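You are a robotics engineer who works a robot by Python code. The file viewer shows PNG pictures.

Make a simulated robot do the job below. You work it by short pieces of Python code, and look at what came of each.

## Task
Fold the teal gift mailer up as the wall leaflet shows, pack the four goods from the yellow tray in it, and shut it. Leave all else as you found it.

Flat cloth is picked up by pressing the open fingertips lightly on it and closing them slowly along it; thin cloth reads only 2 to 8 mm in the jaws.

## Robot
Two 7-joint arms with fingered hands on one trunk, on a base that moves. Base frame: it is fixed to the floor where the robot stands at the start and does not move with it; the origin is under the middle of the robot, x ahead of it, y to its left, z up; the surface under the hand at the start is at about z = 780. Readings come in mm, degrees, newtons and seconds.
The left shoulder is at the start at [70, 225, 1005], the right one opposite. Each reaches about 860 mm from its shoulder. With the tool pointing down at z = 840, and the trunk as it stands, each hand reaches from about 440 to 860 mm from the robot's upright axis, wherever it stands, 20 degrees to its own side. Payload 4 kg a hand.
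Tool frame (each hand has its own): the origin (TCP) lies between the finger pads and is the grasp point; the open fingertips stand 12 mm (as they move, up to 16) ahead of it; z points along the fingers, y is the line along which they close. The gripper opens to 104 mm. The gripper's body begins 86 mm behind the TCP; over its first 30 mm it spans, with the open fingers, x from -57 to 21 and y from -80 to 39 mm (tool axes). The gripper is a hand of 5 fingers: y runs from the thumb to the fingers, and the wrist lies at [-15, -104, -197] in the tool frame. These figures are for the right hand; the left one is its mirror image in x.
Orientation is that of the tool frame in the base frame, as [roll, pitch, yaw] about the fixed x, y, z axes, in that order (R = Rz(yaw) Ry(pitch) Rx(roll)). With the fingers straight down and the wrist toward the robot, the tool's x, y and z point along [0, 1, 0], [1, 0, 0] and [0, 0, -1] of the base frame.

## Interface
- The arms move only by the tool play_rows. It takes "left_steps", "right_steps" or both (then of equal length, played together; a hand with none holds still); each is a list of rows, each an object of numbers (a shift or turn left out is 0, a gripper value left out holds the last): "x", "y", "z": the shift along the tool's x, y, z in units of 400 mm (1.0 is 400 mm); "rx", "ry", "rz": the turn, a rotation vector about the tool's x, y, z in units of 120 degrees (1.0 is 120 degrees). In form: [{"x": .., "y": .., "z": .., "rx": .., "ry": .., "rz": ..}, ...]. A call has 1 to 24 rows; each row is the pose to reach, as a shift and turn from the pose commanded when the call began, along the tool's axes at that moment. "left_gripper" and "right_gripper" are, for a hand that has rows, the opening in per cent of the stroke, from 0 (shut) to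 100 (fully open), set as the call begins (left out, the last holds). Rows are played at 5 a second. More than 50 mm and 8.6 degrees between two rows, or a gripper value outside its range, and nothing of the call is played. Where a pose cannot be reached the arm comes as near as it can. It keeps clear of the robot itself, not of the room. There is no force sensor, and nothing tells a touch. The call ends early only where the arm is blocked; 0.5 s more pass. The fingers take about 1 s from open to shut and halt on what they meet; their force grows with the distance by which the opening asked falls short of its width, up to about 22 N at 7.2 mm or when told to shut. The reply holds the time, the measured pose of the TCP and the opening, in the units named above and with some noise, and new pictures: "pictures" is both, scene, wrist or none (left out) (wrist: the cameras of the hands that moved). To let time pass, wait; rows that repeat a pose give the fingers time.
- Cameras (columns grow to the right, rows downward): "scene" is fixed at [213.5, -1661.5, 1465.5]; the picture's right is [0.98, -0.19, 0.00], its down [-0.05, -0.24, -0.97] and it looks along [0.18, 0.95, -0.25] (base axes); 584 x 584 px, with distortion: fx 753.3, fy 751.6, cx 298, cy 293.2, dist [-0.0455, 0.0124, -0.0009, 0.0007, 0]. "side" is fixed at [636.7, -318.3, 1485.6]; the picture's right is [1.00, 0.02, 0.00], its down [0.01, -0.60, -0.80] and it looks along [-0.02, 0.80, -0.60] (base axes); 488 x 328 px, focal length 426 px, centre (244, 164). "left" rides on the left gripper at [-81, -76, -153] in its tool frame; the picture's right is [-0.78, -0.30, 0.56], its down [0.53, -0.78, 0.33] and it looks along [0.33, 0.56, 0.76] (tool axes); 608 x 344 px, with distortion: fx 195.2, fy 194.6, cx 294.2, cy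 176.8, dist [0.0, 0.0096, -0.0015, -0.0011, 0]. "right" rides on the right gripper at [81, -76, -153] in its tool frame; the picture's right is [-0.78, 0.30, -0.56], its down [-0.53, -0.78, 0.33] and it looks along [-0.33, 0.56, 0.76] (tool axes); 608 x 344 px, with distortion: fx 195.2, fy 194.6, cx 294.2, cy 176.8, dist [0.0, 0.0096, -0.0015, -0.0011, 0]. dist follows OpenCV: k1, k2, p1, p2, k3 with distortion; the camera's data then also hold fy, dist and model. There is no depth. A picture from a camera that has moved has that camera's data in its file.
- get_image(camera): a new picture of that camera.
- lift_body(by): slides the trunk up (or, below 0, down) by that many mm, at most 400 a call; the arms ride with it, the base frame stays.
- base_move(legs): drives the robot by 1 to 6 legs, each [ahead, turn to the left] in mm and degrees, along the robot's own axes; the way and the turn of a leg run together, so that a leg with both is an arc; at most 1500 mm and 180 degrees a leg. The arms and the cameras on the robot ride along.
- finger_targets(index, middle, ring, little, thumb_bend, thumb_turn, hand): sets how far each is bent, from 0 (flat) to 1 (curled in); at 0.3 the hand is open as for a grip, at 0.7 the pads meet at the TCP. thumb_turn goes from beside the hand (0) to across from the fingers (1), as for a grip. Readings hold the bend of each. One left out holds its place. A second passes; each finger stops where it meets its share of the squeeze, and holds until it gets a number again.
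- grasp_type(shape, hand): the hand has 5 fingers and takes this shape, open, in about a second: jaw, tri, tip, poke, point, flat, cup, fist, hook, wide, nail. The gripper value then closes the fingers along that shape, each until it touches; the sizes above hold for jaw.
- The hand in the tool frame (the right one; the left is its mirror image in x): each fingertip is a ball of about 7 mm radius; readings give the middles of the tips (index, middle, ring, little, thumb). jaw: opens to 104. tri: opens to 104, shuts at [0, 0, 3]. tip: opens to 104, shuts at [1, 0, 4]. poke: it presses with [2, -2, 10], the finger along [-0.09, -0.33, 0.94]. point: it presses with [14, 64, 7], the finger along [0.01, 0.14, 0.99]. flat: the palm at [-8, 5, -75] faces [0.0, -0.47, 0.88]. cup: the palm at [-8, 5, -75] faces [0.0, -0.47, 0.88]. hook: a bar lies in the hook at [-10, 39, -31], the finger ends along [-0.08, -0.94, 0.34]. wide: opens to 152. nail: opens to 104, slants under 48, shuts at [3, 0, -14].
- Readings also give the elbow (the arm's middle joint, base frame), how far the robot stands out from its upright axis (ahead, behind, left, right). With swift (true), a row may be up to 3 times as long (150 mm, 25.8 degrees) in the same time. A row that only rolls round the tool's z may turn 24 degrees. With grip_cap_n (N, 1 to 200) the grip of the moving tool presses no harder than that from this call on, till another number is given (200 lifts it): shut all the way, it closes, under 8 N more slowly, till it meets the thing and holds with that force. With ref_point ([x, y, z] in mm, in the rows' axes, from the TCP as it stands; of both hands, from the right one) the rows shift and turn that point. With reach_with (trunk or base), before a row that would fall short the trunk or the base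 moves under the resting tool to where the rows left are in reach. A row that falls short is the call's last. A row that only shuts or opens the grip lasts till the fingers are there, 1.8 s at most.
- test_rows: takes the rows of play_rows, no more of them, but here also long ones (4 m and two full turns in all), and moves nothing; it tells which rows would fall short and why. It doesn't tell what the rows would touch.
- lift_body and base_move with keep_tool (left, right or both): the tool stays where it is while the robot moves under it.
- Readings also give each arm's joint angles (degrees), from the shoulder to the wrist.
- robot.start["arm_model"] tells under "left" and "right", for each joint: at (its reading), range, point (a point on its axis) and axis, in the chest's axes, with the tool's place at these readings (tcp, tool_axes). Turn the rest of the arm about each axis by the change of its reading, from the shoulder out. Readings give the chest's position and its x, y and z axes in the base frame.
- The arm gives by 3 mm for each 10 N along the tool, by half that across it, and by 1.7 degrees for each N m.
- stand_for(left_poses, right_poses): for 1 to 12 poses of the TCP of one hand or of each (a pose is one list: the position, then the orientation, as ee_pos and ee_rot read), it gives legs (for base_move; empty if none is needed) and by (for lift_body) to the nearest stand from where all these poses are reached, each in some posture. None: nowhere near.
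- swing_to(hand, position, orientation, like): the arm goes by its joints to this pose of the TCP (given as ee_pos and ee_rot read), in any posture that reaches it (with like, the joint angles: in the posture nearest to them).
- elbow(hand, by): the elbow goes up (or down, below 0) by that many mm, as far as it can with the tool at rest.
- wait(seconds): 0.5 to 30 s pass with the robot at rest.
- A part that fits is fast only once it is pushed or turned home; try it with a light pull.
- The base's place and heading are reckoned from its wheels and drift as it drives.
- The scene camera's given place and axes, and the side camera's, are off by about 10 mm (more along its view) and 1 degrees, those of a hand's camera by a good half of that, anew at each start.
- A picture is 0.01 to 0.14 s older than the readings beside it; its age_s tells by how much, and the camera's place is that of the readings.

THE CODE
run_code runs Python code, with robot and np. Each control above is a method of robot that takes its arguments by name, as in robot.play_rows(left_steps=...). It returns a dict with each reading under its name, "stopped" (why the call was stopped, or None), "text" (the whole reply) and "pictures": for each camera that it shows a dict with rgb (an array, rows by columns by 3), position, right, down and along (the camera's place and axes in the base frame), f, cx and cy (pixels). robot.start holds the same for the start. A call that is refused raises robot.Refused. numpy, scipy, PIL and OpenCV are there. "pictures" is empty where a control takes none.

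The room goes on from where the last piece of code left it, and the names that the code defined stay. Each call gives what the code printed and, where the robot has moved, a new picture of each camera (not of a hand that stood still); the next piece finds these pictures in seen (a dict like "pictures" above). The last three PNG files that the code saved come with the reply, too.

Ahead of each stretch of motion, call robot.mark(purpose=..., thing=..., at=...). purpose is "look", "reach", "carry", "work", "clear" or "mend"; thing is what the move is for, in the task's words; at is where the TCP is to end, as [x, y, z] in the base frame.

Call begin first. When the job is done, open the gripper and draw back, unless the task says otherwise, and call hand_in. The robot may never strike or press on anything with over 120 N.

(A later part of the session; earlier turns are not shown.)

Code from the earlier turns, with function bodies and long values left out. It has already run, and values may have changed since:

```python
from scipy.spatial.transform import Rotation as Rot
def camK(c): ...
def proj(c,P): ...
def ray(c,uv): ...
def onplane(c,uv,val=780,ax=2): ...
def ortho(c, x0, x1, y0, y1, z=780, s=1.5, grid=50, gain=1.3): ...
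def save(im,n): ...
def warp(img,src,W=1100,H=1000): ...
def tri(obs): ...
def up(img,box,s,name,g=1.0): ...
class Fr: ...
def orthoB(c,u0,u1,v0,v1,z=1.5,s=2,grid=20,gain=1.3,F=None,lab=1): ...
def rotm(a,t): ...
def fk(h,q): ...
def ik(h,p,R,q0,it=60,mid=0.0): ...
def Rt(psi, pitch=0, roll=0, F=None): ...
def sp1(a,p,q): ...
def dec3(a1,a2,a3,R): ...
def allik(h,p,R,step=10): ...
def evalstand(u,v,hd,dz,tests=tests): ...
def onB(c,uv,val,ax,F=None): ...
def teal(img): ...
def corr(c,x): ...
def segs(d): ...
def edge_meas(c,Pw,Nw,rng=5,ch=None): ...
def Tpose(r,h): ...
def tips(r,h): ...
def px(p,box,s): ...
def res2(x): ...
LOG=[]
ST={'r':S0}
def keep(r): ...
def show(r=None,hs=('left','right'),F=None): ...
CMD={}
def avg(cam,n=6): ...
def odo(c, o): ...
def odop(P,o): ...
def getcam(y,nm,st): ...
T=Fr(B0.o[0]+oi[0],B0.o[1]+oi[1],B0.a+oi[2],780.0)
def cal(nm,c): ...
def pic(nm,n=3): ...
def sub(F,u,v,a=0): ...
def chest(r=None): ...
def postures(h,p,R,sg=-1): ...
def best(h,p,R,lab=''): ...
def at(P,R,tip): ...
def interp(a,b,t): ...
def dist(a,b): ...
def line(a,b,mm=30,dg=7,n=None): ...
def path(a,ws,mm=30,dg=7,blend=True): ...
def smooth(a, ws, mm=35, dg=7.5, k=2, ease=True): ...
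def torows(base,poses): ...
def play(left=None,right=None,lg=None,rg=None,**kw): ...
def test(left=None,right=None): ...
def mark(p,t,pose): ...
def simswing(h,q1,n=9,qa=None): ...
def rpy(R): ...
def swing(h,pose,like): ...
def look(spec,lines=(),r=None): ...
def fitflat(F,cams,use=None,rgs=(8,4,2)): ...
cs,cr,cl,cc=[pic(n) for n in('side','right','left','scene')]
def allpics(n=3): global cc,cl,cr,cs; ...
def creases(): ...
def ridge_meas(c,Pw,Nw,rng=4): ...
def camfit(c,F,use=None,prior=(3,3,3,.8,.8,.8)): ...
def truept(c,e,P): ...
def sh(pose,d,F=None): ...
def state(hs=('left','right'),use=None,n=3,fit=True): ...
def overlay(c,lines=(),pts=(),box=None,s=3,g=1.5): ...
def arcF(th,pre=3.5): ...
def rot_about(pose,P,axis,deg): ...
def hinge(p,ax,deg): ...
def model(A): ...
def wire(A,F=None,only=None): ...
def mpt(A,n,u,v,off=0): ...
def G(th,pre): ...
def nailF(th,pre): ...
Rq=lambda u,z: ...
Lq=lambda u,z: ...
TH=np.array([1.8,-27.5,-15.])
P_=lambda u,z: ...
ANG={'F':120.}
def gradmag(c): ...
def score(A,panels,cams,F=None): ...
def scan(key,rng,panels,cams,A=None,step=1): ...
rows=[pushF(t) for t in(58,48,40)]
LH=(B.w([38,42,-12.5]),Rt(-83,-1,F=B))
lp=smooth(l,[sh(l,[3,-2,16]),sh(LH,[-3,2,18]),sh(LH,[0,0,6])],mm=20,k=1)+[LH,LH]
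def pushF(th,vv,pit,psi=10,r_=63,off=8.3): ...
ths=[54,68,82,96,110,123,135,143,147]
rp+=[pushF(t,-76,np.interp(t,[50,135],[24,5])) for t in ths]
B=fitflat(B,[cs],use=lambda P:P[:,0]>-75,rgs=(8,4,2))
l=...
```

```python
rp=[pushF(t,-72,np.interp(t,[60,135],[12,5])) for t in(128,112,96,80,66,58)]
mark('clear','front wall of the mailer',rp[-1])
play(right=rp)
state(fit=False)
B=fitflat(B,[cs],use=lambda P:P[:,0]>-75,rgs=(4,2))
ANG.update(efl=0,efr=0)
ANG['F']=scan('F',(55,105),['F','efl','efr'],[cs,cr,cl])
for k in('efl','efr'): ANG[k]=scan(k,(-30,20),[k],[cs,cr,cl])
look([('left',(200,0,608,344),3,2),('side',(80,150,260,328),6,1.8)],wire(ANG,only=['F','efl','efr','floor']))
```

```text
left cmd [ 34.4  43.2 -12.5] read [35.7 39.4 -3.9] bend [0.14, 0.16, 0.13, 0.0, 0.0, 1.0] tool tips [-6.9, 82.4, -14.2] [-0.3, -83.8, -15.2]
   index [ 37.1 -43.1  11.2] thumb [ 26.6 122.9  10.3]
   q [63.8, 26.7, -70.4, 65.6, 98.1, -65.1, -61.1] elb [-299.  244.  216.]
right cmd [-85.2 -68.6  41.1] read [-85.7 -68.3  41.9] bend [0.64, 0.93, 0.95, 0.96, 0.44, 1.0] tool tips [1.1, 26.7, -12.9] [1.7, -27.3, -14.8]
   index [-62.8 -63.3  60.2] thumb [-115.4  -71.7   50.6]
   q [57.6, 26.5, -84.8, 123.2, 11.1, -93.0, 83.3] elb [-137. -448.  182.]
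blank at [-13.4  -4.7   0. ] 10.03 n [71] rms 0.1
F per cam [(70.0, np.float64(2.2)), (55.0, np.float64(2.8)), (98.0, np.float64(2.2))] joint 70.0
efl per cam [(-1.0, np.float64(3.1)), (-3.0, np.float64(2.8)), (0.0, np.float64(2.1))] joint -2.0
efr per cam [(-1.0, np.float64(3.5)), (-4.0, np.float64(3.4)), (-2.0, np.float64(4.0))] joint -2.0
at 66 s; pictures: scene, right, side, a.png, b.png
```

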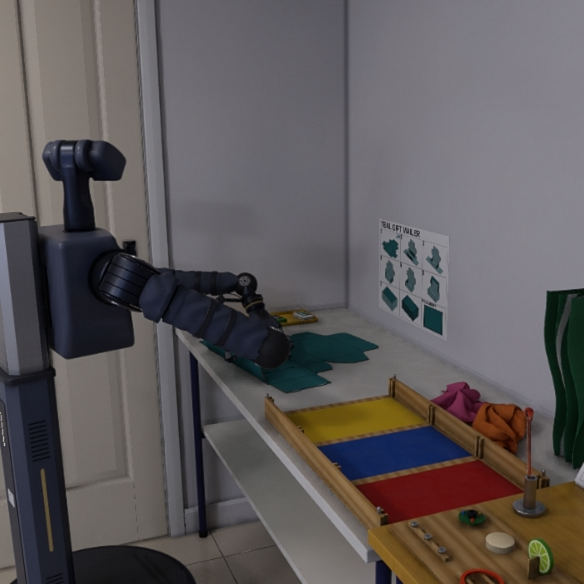

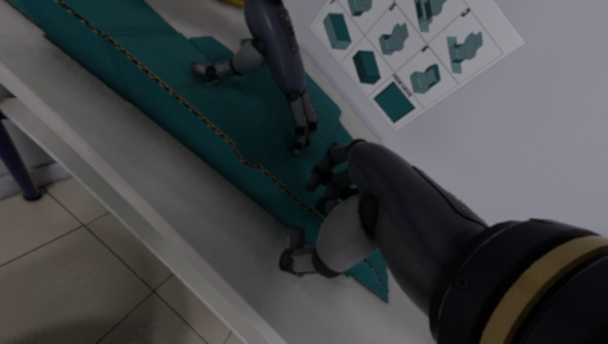

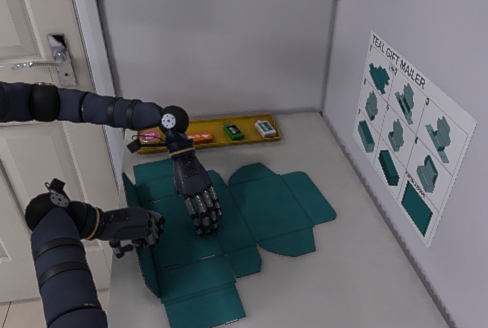

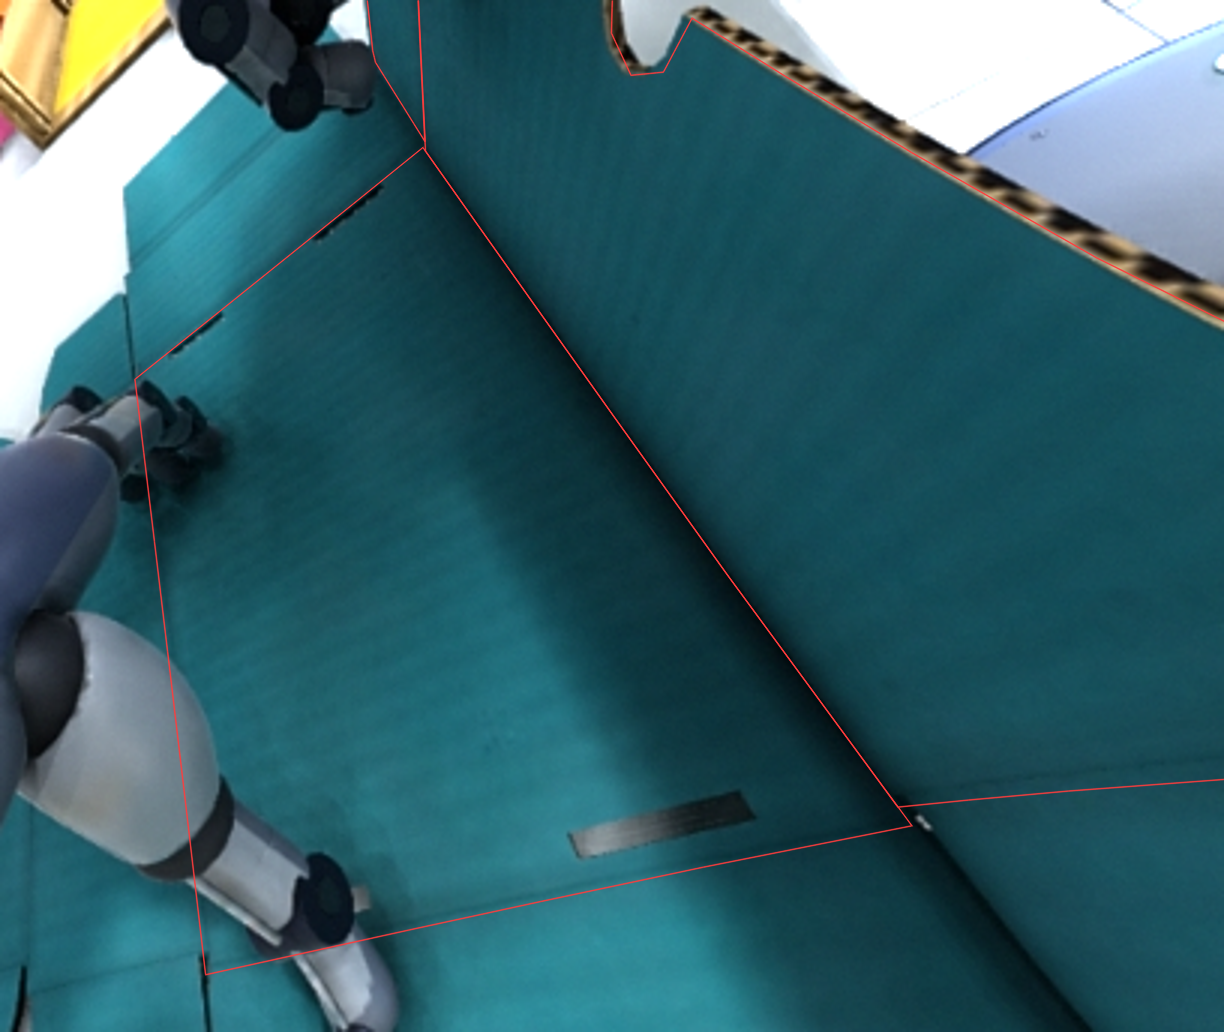

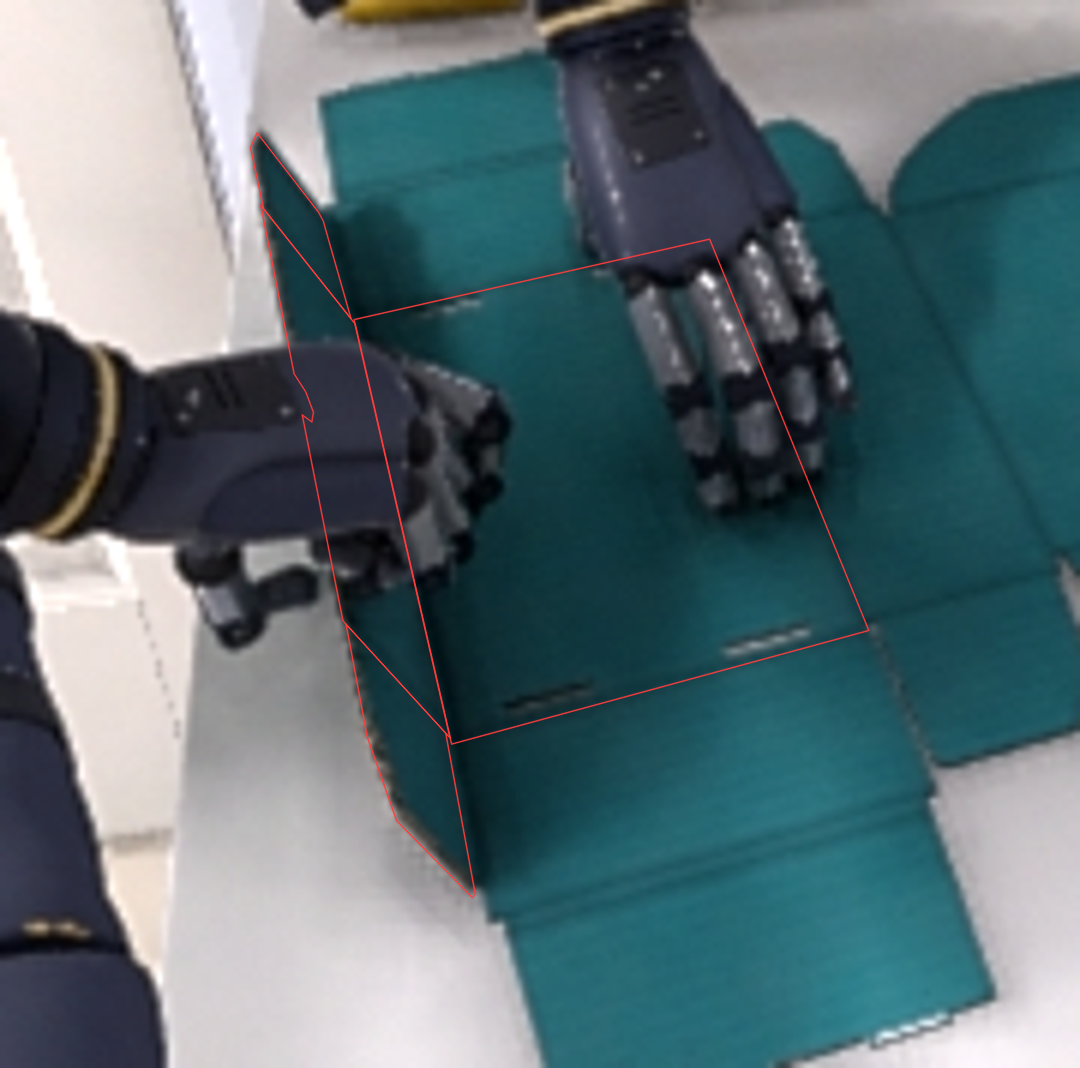

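```python
Bn=sub(T,-113,-35,0)
for pit in(0,10,20):
    best('left',B.w([-91,-55,46]),Rt(0,pit,F=B),'pinch now')
    best('left',Bn.w([-91,-55,46]),Rt(0,pit,F=Bn),'pulled')
    best('left',Bn.w([-108,-55,30]),Rt(0,pit,F=Bn),'tipped')
for psi in(0,-20): best('left',Bn.w([-45,-60,10]),Rt(psi,0,F=Bn),'hold')
FT=np.array([12,105,-19.])
for P in[(137,-200,12),(137,-92,14),(83,-92,63),(37,-92,50)]: best('right',*at(Bn.w(P),Rt(90,13,F=Bn),FT))
```

```text
pinch now left 18 mg 27 q [  84   21 -104  117   41  -83  100] elb [-252.  221.  310.] wrist [-198.  -78.  243.]
pulled left 20 mg 7 q [  -8  -15  -37  137  -27 -100    2] elb [-533.  -54.   30.] wrist [-308.  -75.  243.]
tipped left 20 mg 6 q [-13 -13 -38 138 -27 -96   3] elb [-565.  -50.   31.] wrist [-325.  -75.  227.]
pinch now left 18 mg 23 q [  81   21 -106  121   26  -89  105] elb [-254.  219.  289.] wrist [-231.  -84.  222.]
pulled left 20 mg 4 q [-17 -11 -39 140 -29 -84   3] elb [-586.  -48.   33.] wrist [-341.  -75.  222.]
tipped left 20 mg 3 q [-22  -9 -39 141 -29 -79   4] elb [-618.  -43.   39.] wrist [-358.  -75.  206.]
pinch now left 18 mg 20 q [  9   3 -46 124 -28 -83  36] elb [-465.   65.   21.] wrist [-259.  -89.  196.]
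pulled left 21 mg 3 q [-26  -8 -39 141 -31 -65   5] elb [-639.  -41.   45.] wrist [-369.  -75.  196.]
tipped left 20 mg 3 q [-31  -6 -39 141 -32 -60   6] elb [-669.  -36.   57.] wrist [-386.  -75.  180.]
hold left 18 mg 18 q [  5  -3 -40 126 -14 -97  20] elb [-483.   30.   18.] wrist [-262.  -80.  207.]
hold left 18 mg 18 q [  6   1 -35 126   3 -94   3] elb [-478.   53.   19.] wrist [-251.  -45.  207.]
 right 19 mg 50 q [ 38  55 -48  79 114 -62 -78] elb [-224. -612.  195.] wrist [  51. -479.  138.]
 right 20 mg 57 q [ 42  44 -51  81 102 -58 -64] elb [-195. -559.  170.] wrist [  51. -371.  140.]
 right 15 mg 44 q [ 58  58 -75 100 111 -43 -55] elb [-192. -611.  248.] wrist [  -3. -371.  189.]
 right 14 mg 35 q [ 67  62 -93 109 112 -32 -53] elb [-196. -625.  278.] wrist [ -49. -371.  176.]
at 66 s; pictures: none, as the robot has not moved
```

```python
l=CMD['left'];a=CMD['right']
Rw=(T.w([125,-345,85]),Rt(88,10,F=T))
rp=smooth(a,[sh(a,[-10,-5,45]),(T.w([-20,-250,120]),Rt(50,10,F=T)),Rw],mm=42,dg=8,k=1)
RP=Rt(0,12,F=B); wd=np.array([-np.cos(np.radians(70)),0,np.sin(np.radians(70))]); PP=np.array([-74.7,-50,1])+47*wd
Lw=(B.w(PP+[-8,0,62]),RP)
lp=[sh(l,[0,0,8])]+smooth(sh(l,[0,0,8]),[sh(l,[0,0,75]),(B.w([-30,10,115]),Rt(-40,5,F=B)),Lw],mm=30,dg=7,k=1)
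print(len(lp),len(rp)); test(left=lp,right=rp)
for i in range(0,max(len(lp),len(rp)),2):
    a_,b_=lp[min(i,len(lp)-1)],rp[min(i,len(rp)-1)]; print(i,B.l(a_[0]).round(),B.l(b_[0]).round(),B.l(a_[0]+a_[1]@[-81,-76,-153]).round(),B.l(b_[0]+b_[1]@[81,-76,-153]).round())
```

```text
17 11
every row is in reach
left fingertips at the last pose, as now bent (base frame): [[466.0, 316.0, 918.0], [461.0, 333.0, 917.0], [455.0, 349.0, 921.0], [439.0, 362.0, 940.0], [312.0, 264.0, 884.0]]
right fingertips at the last pose, as now bent (base frame): [[662.0, 93.0, 882.0], [678.0, 59.0, 911.0], [694.0, 57.0, 918.0], [705.0, 57.0, 924.0], [670.0, 40.0, 875.0]]
0 [34. 43. -4.] [-90. -71.  63.] [-53. 108. 150.] [-209.  -10.  197.]
2 [34. 43. 39.] [ -78. -135.   99.] [-53. 108. 194.] [-205.  -97.  234.]
4 [20. 36. 74.] [ -57. -213.  114.] [-79.  88. 226.] [-187. -205.  251.]
6 [ 1. 26. 89.] [ -14. -273.  110.] [-110.   59.  239.] [-141. -300.  248.]
8 [-17.  16. 105.] [  38. -322.   96.] [-136.   27.  252.] [ -77. -383.  233.]
10 [-37.   3. 114.] [  77. -359.   85.] [-159.  -10.  258.] [ -23. -441.  222.]
12 [-60. -16. 112.] [  77. -359.   85.] [-181.  -55.  252.] [ -23. -441.  222.]
14 [-82. -35. 109.] [  77. -359.   85.] [-197.  -99.  245.] [ -23. -441.  222.]
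16 [-99. -50. 107.] [  77. -359.   85.] [-205. -131.  241.] [ -23. -441.  222.]
at 66 s; pictures: scene, side
```

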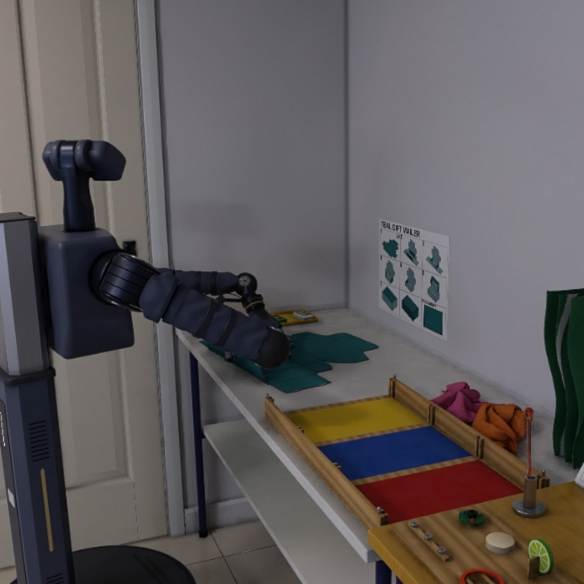

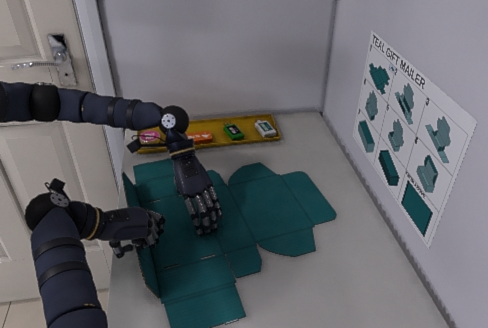

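```python
mark('reach','front wall of the mailer',(B.w(PP),RP))
Lp=(B.w(PP),RP)
play(left=lp[:-2],right=rp)
play(left=smooth(CMD['left'],[Lw,Lp],mm=22,k=1),lg=24)
state(fit=False); show(hs=['left'])
B=fitflat(B,[cs],use=lambda P:P[:,0]>-75,rgs=(4,2))
SHOWTIPS=True
look([('left',(130,60,480,344),3.5,2),('side',(80,150,260,328),6,1.8)],wire(ANG,only=['F','efl','efr','floor']))
```

```text
left cmd [-90.8 -50.   45.2] read [-89.8 -49.5  44.3] bend [0.47, 0.49, 0.47, 0.43, 0.37, 0.98] tool tips [-6.0, 36.0, 4.4] [-0.7, -51.7, 2.5]
   index [-53.7 -55.5  47.5] thumb [-139.9  -50.2   31.1]
   q [58.1, 23.6, -85.3, 122.6, 11.4, -96.3, 84.8] elb [-302.  224.  183.]
right cmd [  77.  -359.2   85. ] read [  77.9 -360.5   81.7] bend [0.64, 0.93, 0.95, 0.96, 0.44, 1.0] tool tips [1.1, 26.7, -12.9] [1.7, -27.3, -14.8]
   index [  81.8 -336.8   99.1] thumb [  70.2 -389.1   91.4]
   q [68.7, 52.7, -68.3, 62.6, 121.7, -71.2, -74.6] elb [-158. -583.  274.]
t 71.0 stopped None
left tcp [-89.8 -49.5  44.3] lag [ 0.9  0.5 -0.9] rot [-0.2  0.  -0. ] grip 71.8 bend [0.47, 0.49, 0.47, 0.43, 0.37, 0.98] 
   tips [[-53.7, -55.5, 47.5], [-55.3, -38.8, 48.2], [-53.7, -21.8, 52.2], [-49.3, -5.6, 67.0], [-139.9, -50.2, 31.1]] 
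   q [58.1, 23.6, -85.3, 122.6, 11.4, -96.3, 84.8] elb [-245.  275.  183.]
blank at [-13.6  -5.    0. ] 10.11 n [80] rms 0.12
at 72 s; pictures: scene, right, left, side, a.png, b.png
```

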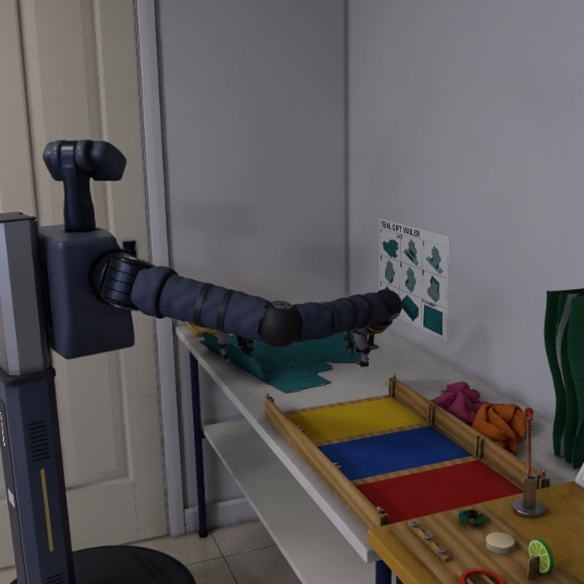

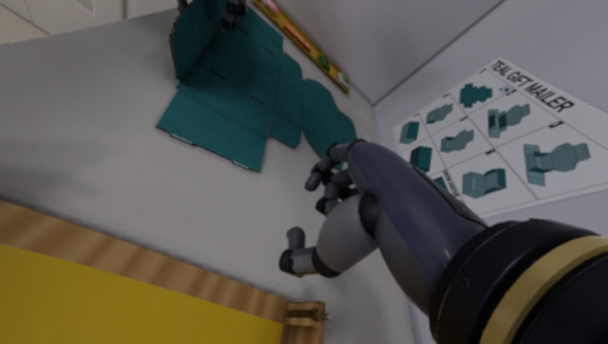

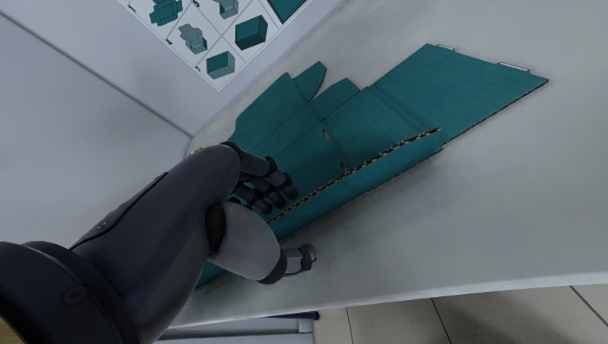

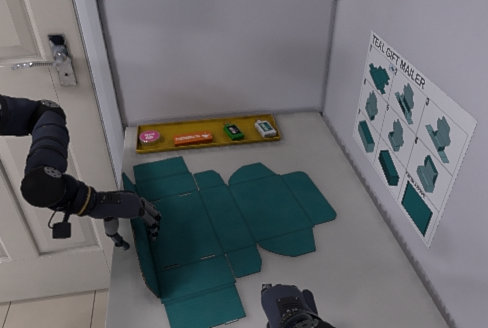

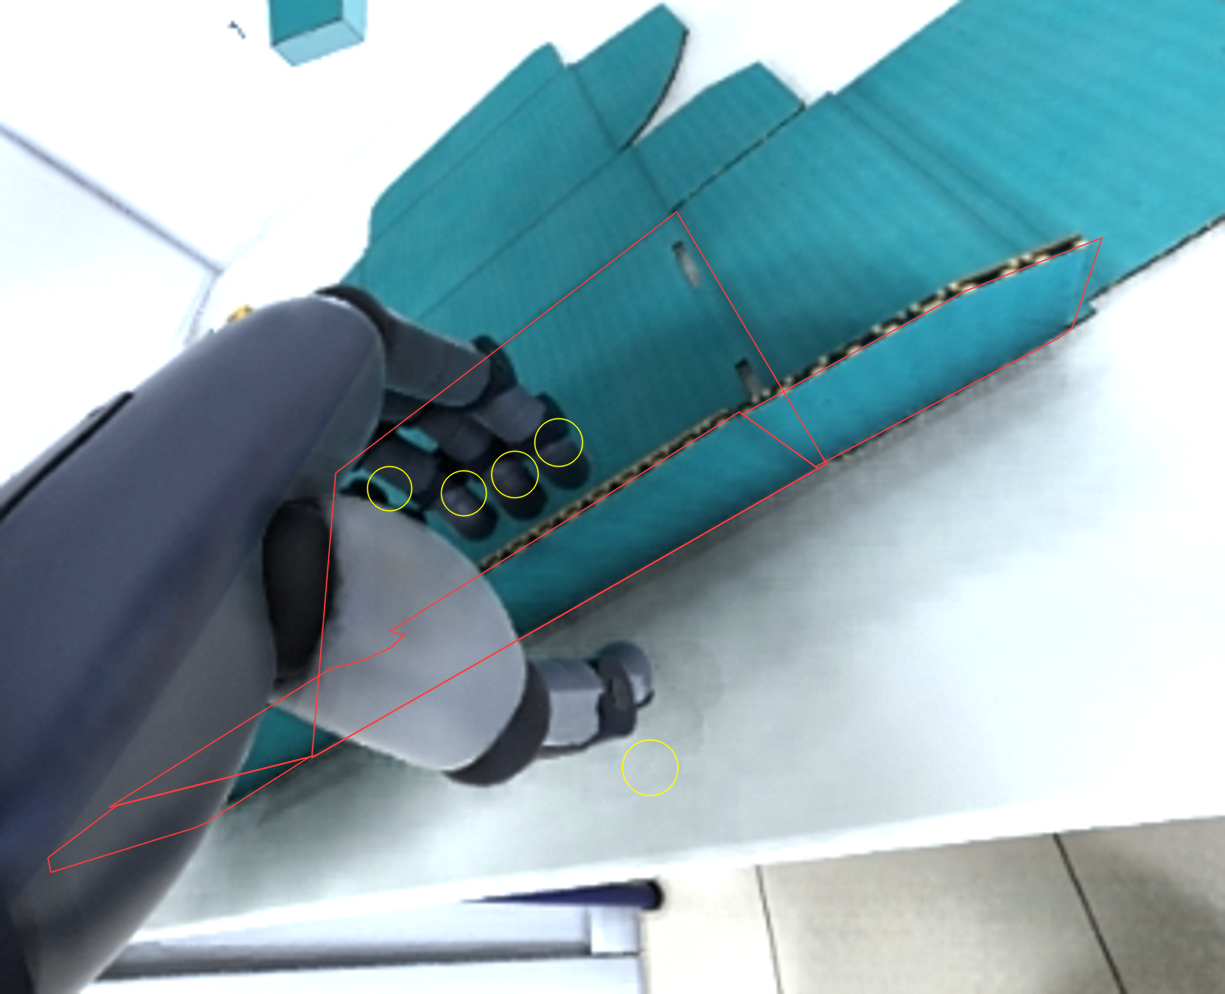

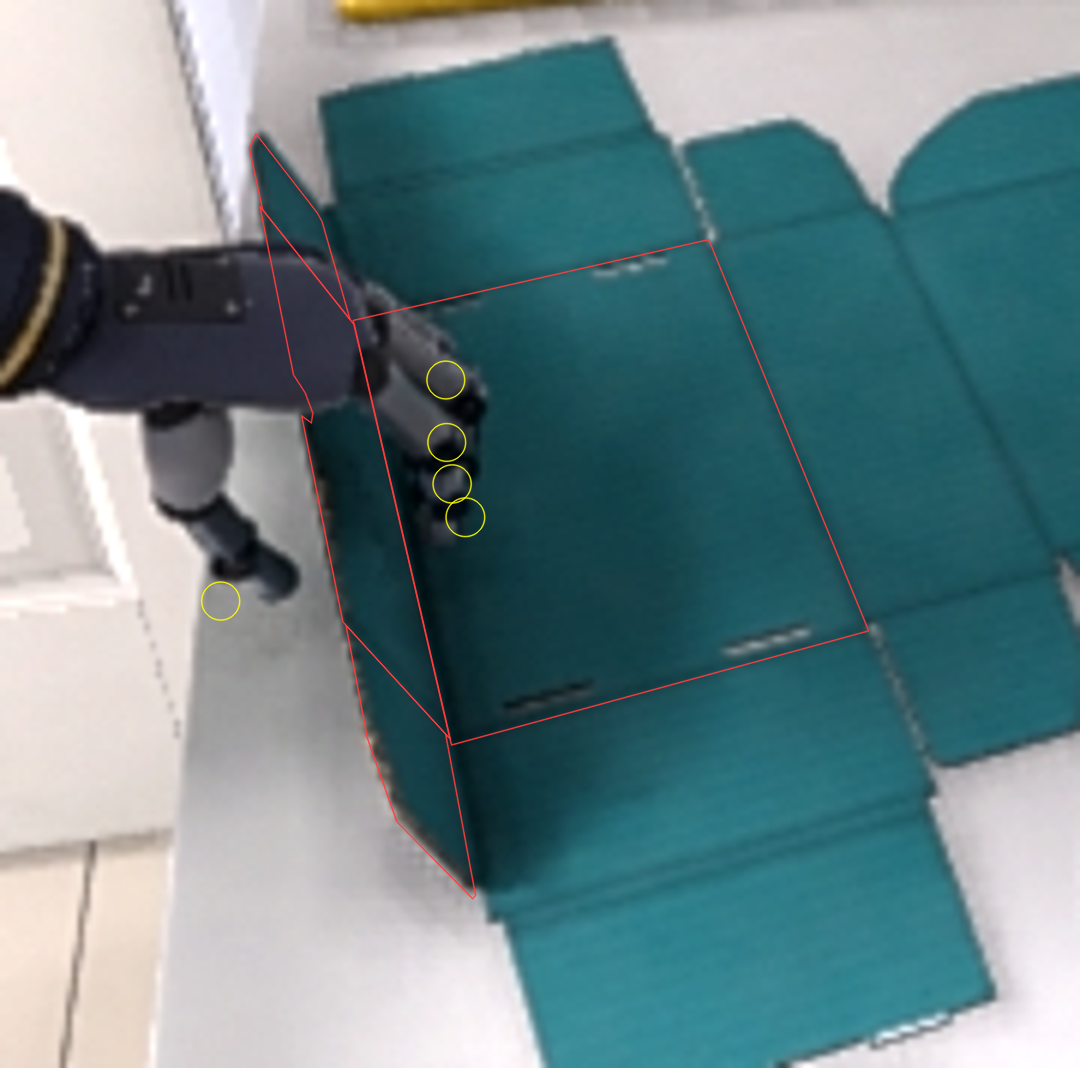

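```python
mark('reach','front wall of the mailer',CMD['left'])
play(left=[CMD['left']],lg=0,grip_cap_n=15)
r=keep(robot.grasp_type(shape='flat',hand='right')); print(r['right_fingertips'],r['right_bend'],r['left_fingertips'],r['left_grip_width'])
state(fit=False)
B=fitflat(B,[cs],use=lambda P:P[:,0]>-75,rgs=(4,2))
ANG['F']=scan('F',(55,105),['F','efl','efr'],[cs,cl])
look([('left',(130,60,480,344),3.5,2),('side',(80,150,400,328),4,1.8),('right',(150,0,608,344),2.5,2)],wire(ANG,only=['F','efl','efr','floor']))
```

```text
[[10.2, 91.8, -20.8], [-11.1, 100.7, -12.2], [-33.0, 90.7, -17.9], [-55.6, 65.6, -26.7], [47.8, 51.4, -46.5]] [0.05, 0.04, 0.06, 0.17, 0.34, 0.25] [[-5.7, 3.4, 3.9], [11.1, 3.2, 4.2], [27.8, 2.7, 0.8], [42.8, 0.9, -12.1], [0.6, -9.7, 2.8]] 0.0
left cmd [-90.6 -49.6  45.2] read [-91.4 -50.3  44.7] bend [0.71, 0.71, 0.71, 0.72, 0.69, 1.0] tool tips [-5.7, 3.4, 3.9] [0.6, -9.7, 2.8]
   index [-87.3 -56.1  41.6] thumb [-100.3  -49.7   40. ]
   q [58.1, 23.5, -85.3, 122.5, 11.3, -96.2, 84.7] elb [-301.  223.  186.]
right cmd [  76.8 -359.    85. ] read [  77.6 -360.4   81.7] bend [0.05, 0.04, 0.06, 0.17, 0.34, 0.25] tool tips [10.2, 91.8, -20.8] [47.8, 51.4, -46.5]
   index [  85.6 -273.5  118.4] thumb [  39.6 -309.   136.6]
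   q [68.7, 52.7, -68.3, 62.6, 121.7, -71.2, -74.6] elb [-158. -583.  274.]
blank at [-15.2  -3.5   0. ] 11.09 n [75] rms 0.15
F per cam [(68.0, np.float64(2.0)), (56.0, np.float64(3.3))] joint 68.0
at 75 s; pictures: scene, right, left, side, a.png, b.png, c.png
```

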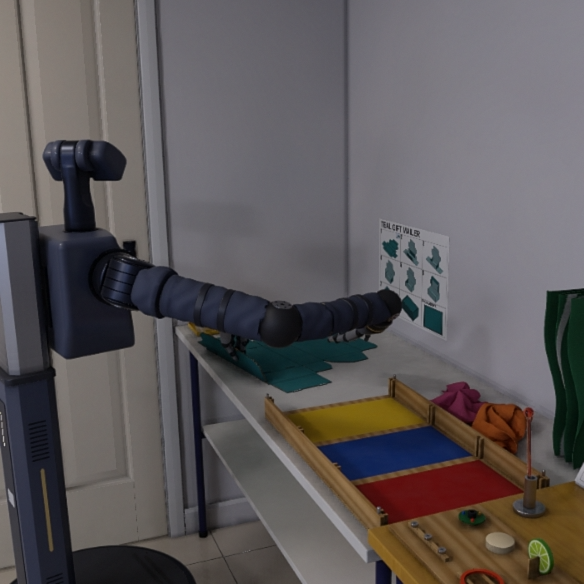

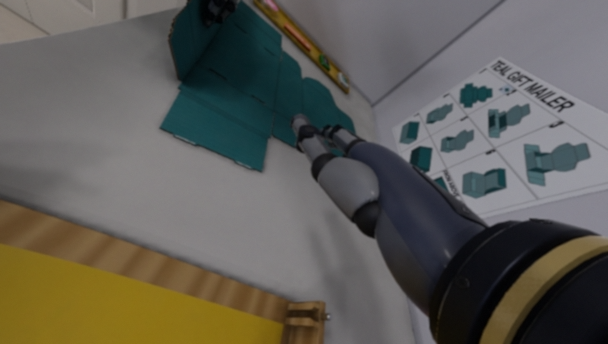

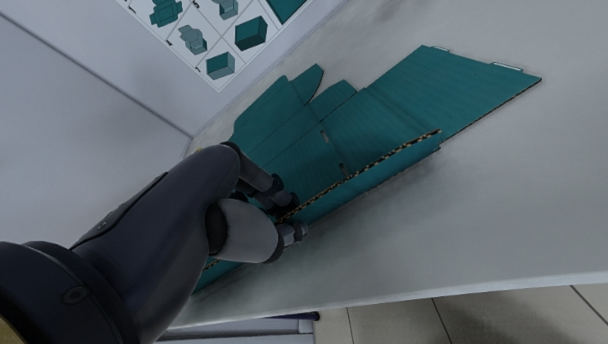

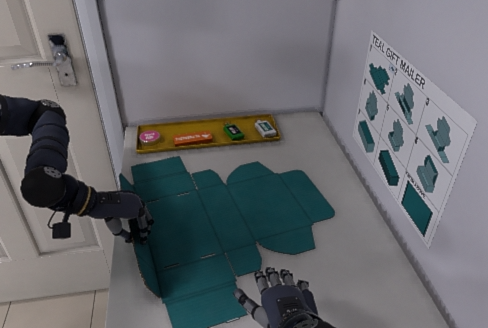

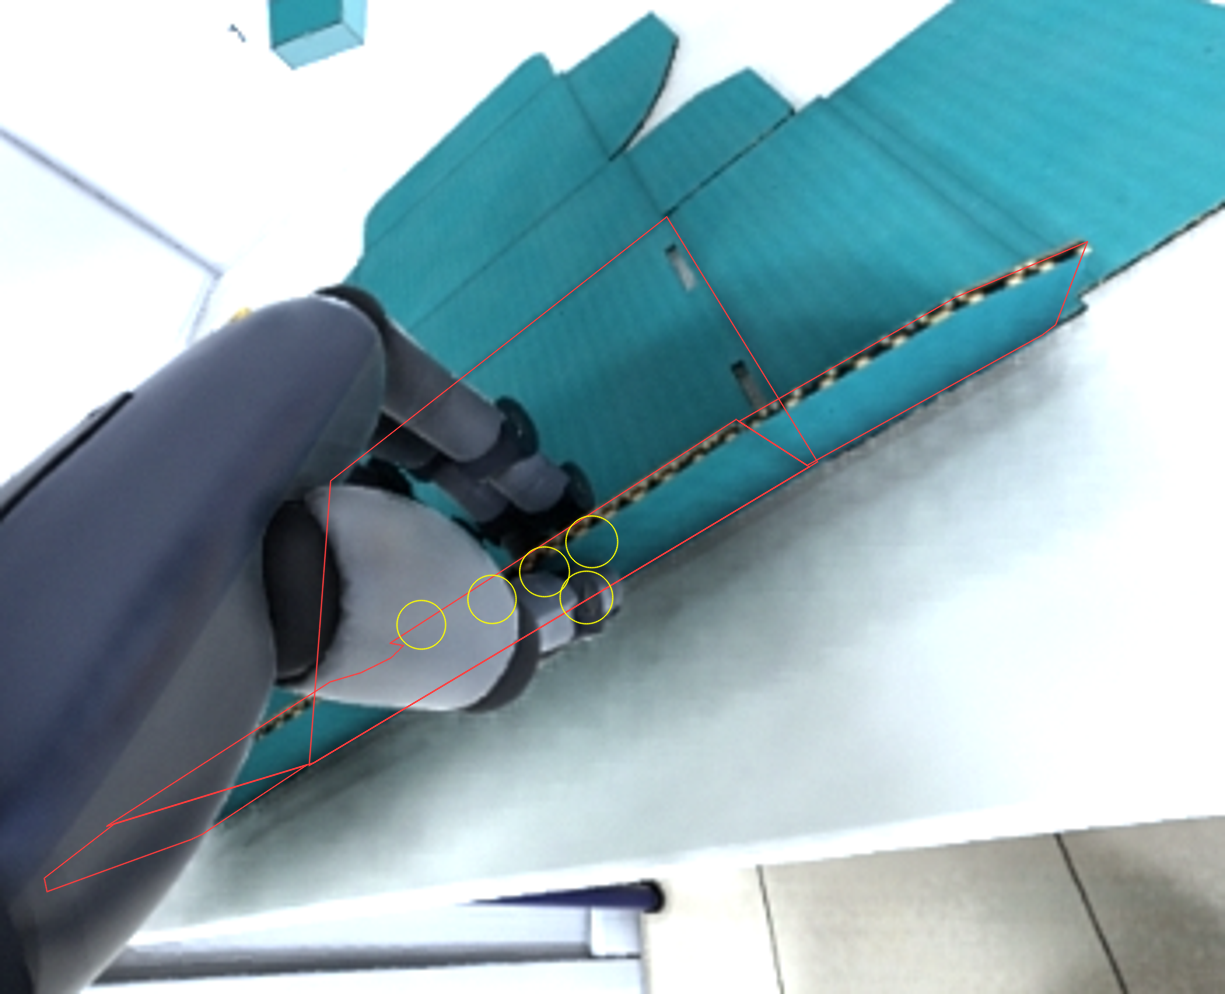

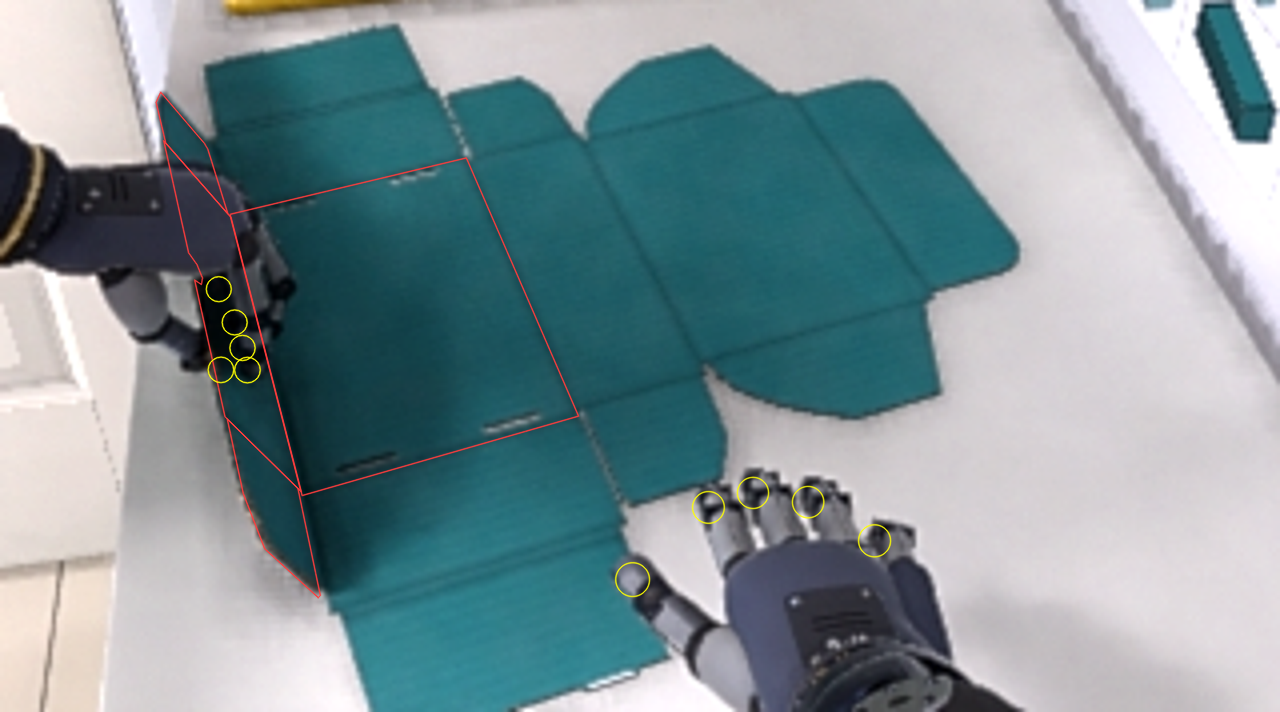

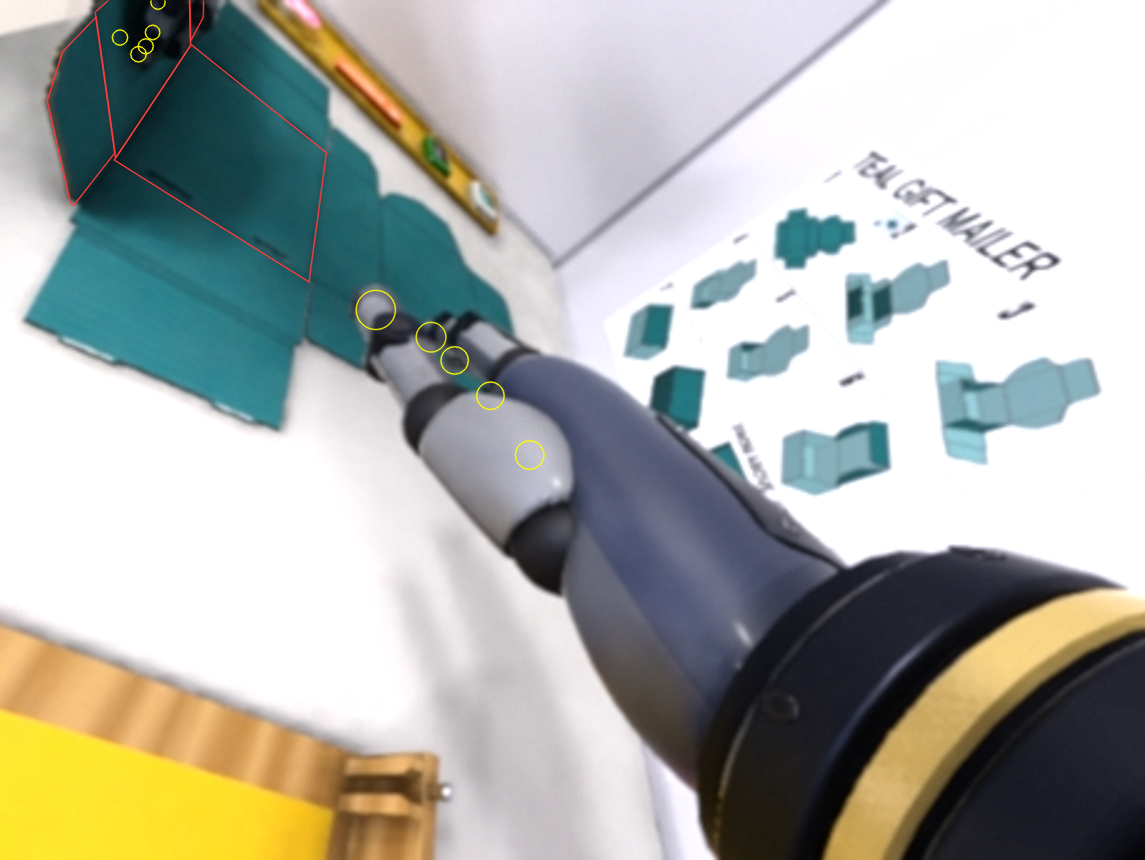

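```python
def odo_pose(r): x_,y_,h_=r['robot x, y, heading']; return np.array([x_,y_,0.]),Rot.from_euler('z',h_,degrees=True).as_matrix()
def base(legs,**kw):
    o0,R0=odo_pose(ST['r']); r=keep(robot.base_move(legs=legs,**kw)); o1,R1=odo_pose(r); Q=R1@R0.T
    for h in CMD: CMD[h]=(Q@(CMD[h][0]-o0)+o1,Q@CMD[h][1])
    print(r['robot x, y, heading'],r['stopped']); return r
hd=np.radians(25.1)
mark('carry','teal gift mailer',(CMD['left'][0]-100*np.array([np.cos(hd),np.sin(hd),0]),0))
base([[-100,0]]); show(F=T); r=ST['r']; print(r['right_fingertips'],r['right_bend'])
allpics()
B=fitflat(sub(T,-112,-28,11.1),[cs],use=lambda P:P[:,0]>-75,rgs=(8,4,2))
ANG['F']=scan('F',(55,105),['F','efl','efr'],[cs,cl])
look([('left',(130,0,608,344),2.5,2),('side',(40,130,400,328),3.6,1.8),('right',(100,0,500,344),3,2)],wire(ANG))
```

```text
[-111.3, 50.5, 25.7] None
t 76.0 stopped None
left tcp [-192.9  -95.    45.6] lag [ 4.3 -5.6  0.4] rot [-0.2 -0.1 -0.6] grip 0.0 bend [0.7, 0.71, 0.72, 0.72, 0.69, 1.0] 
   tips [[-187.4, -99.0, 42.3], [-191.2, -83.5, 42.4], [-196.9, -68.2, 46.1], [-202.0, -53.1, 57.5], [-201.7, -96.0, 40.8]] 
   q [58.1, 23.4, -85.3, 122.5, 11.3, -96.3, 84.8] elb [-399.  198.  183.]
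right tcp [  26.7 -369.8   83. ] lag [ 1.9 -7.5 -2. ] rot [ 0.2 -0.1 -0.4] grip 0.1 bend [0.0, 0.0, 0.0, 0.0, 0.71, 0.0] 
   tips [[17.2, -279.2, 123.8], [40.5, -269.1, 120.3], [61.9, -279.1, 124.4], [84.2, -302.4, 131.8], [-12.9, -321.9, 139.2]] 
   q [68.7, 52.7, -68.3, 62.6, 121.7, -71.2, -74.6] elb [-258. -607.  275.]
[[12.3, 96.1, -24.2], [-10.7, 106.1, -18.8], [-32.4, 97.6, -24.4], [-55.4, 76.7, -35.7], [41.0, 55.9, -47.1]] [0.0, 0.0, 0.0, 0.0, 0.71, 0.0]
blank at [-123.   -21.9    0. ] 16.97 n [73] rms 0.21
F per cam [(70.0, np.float64(2.2)), (55.0, np.float64(3.5))] joint 70.0
at 76 s; pictures: scene, right, left, side, a.png, b.png, c.png
```

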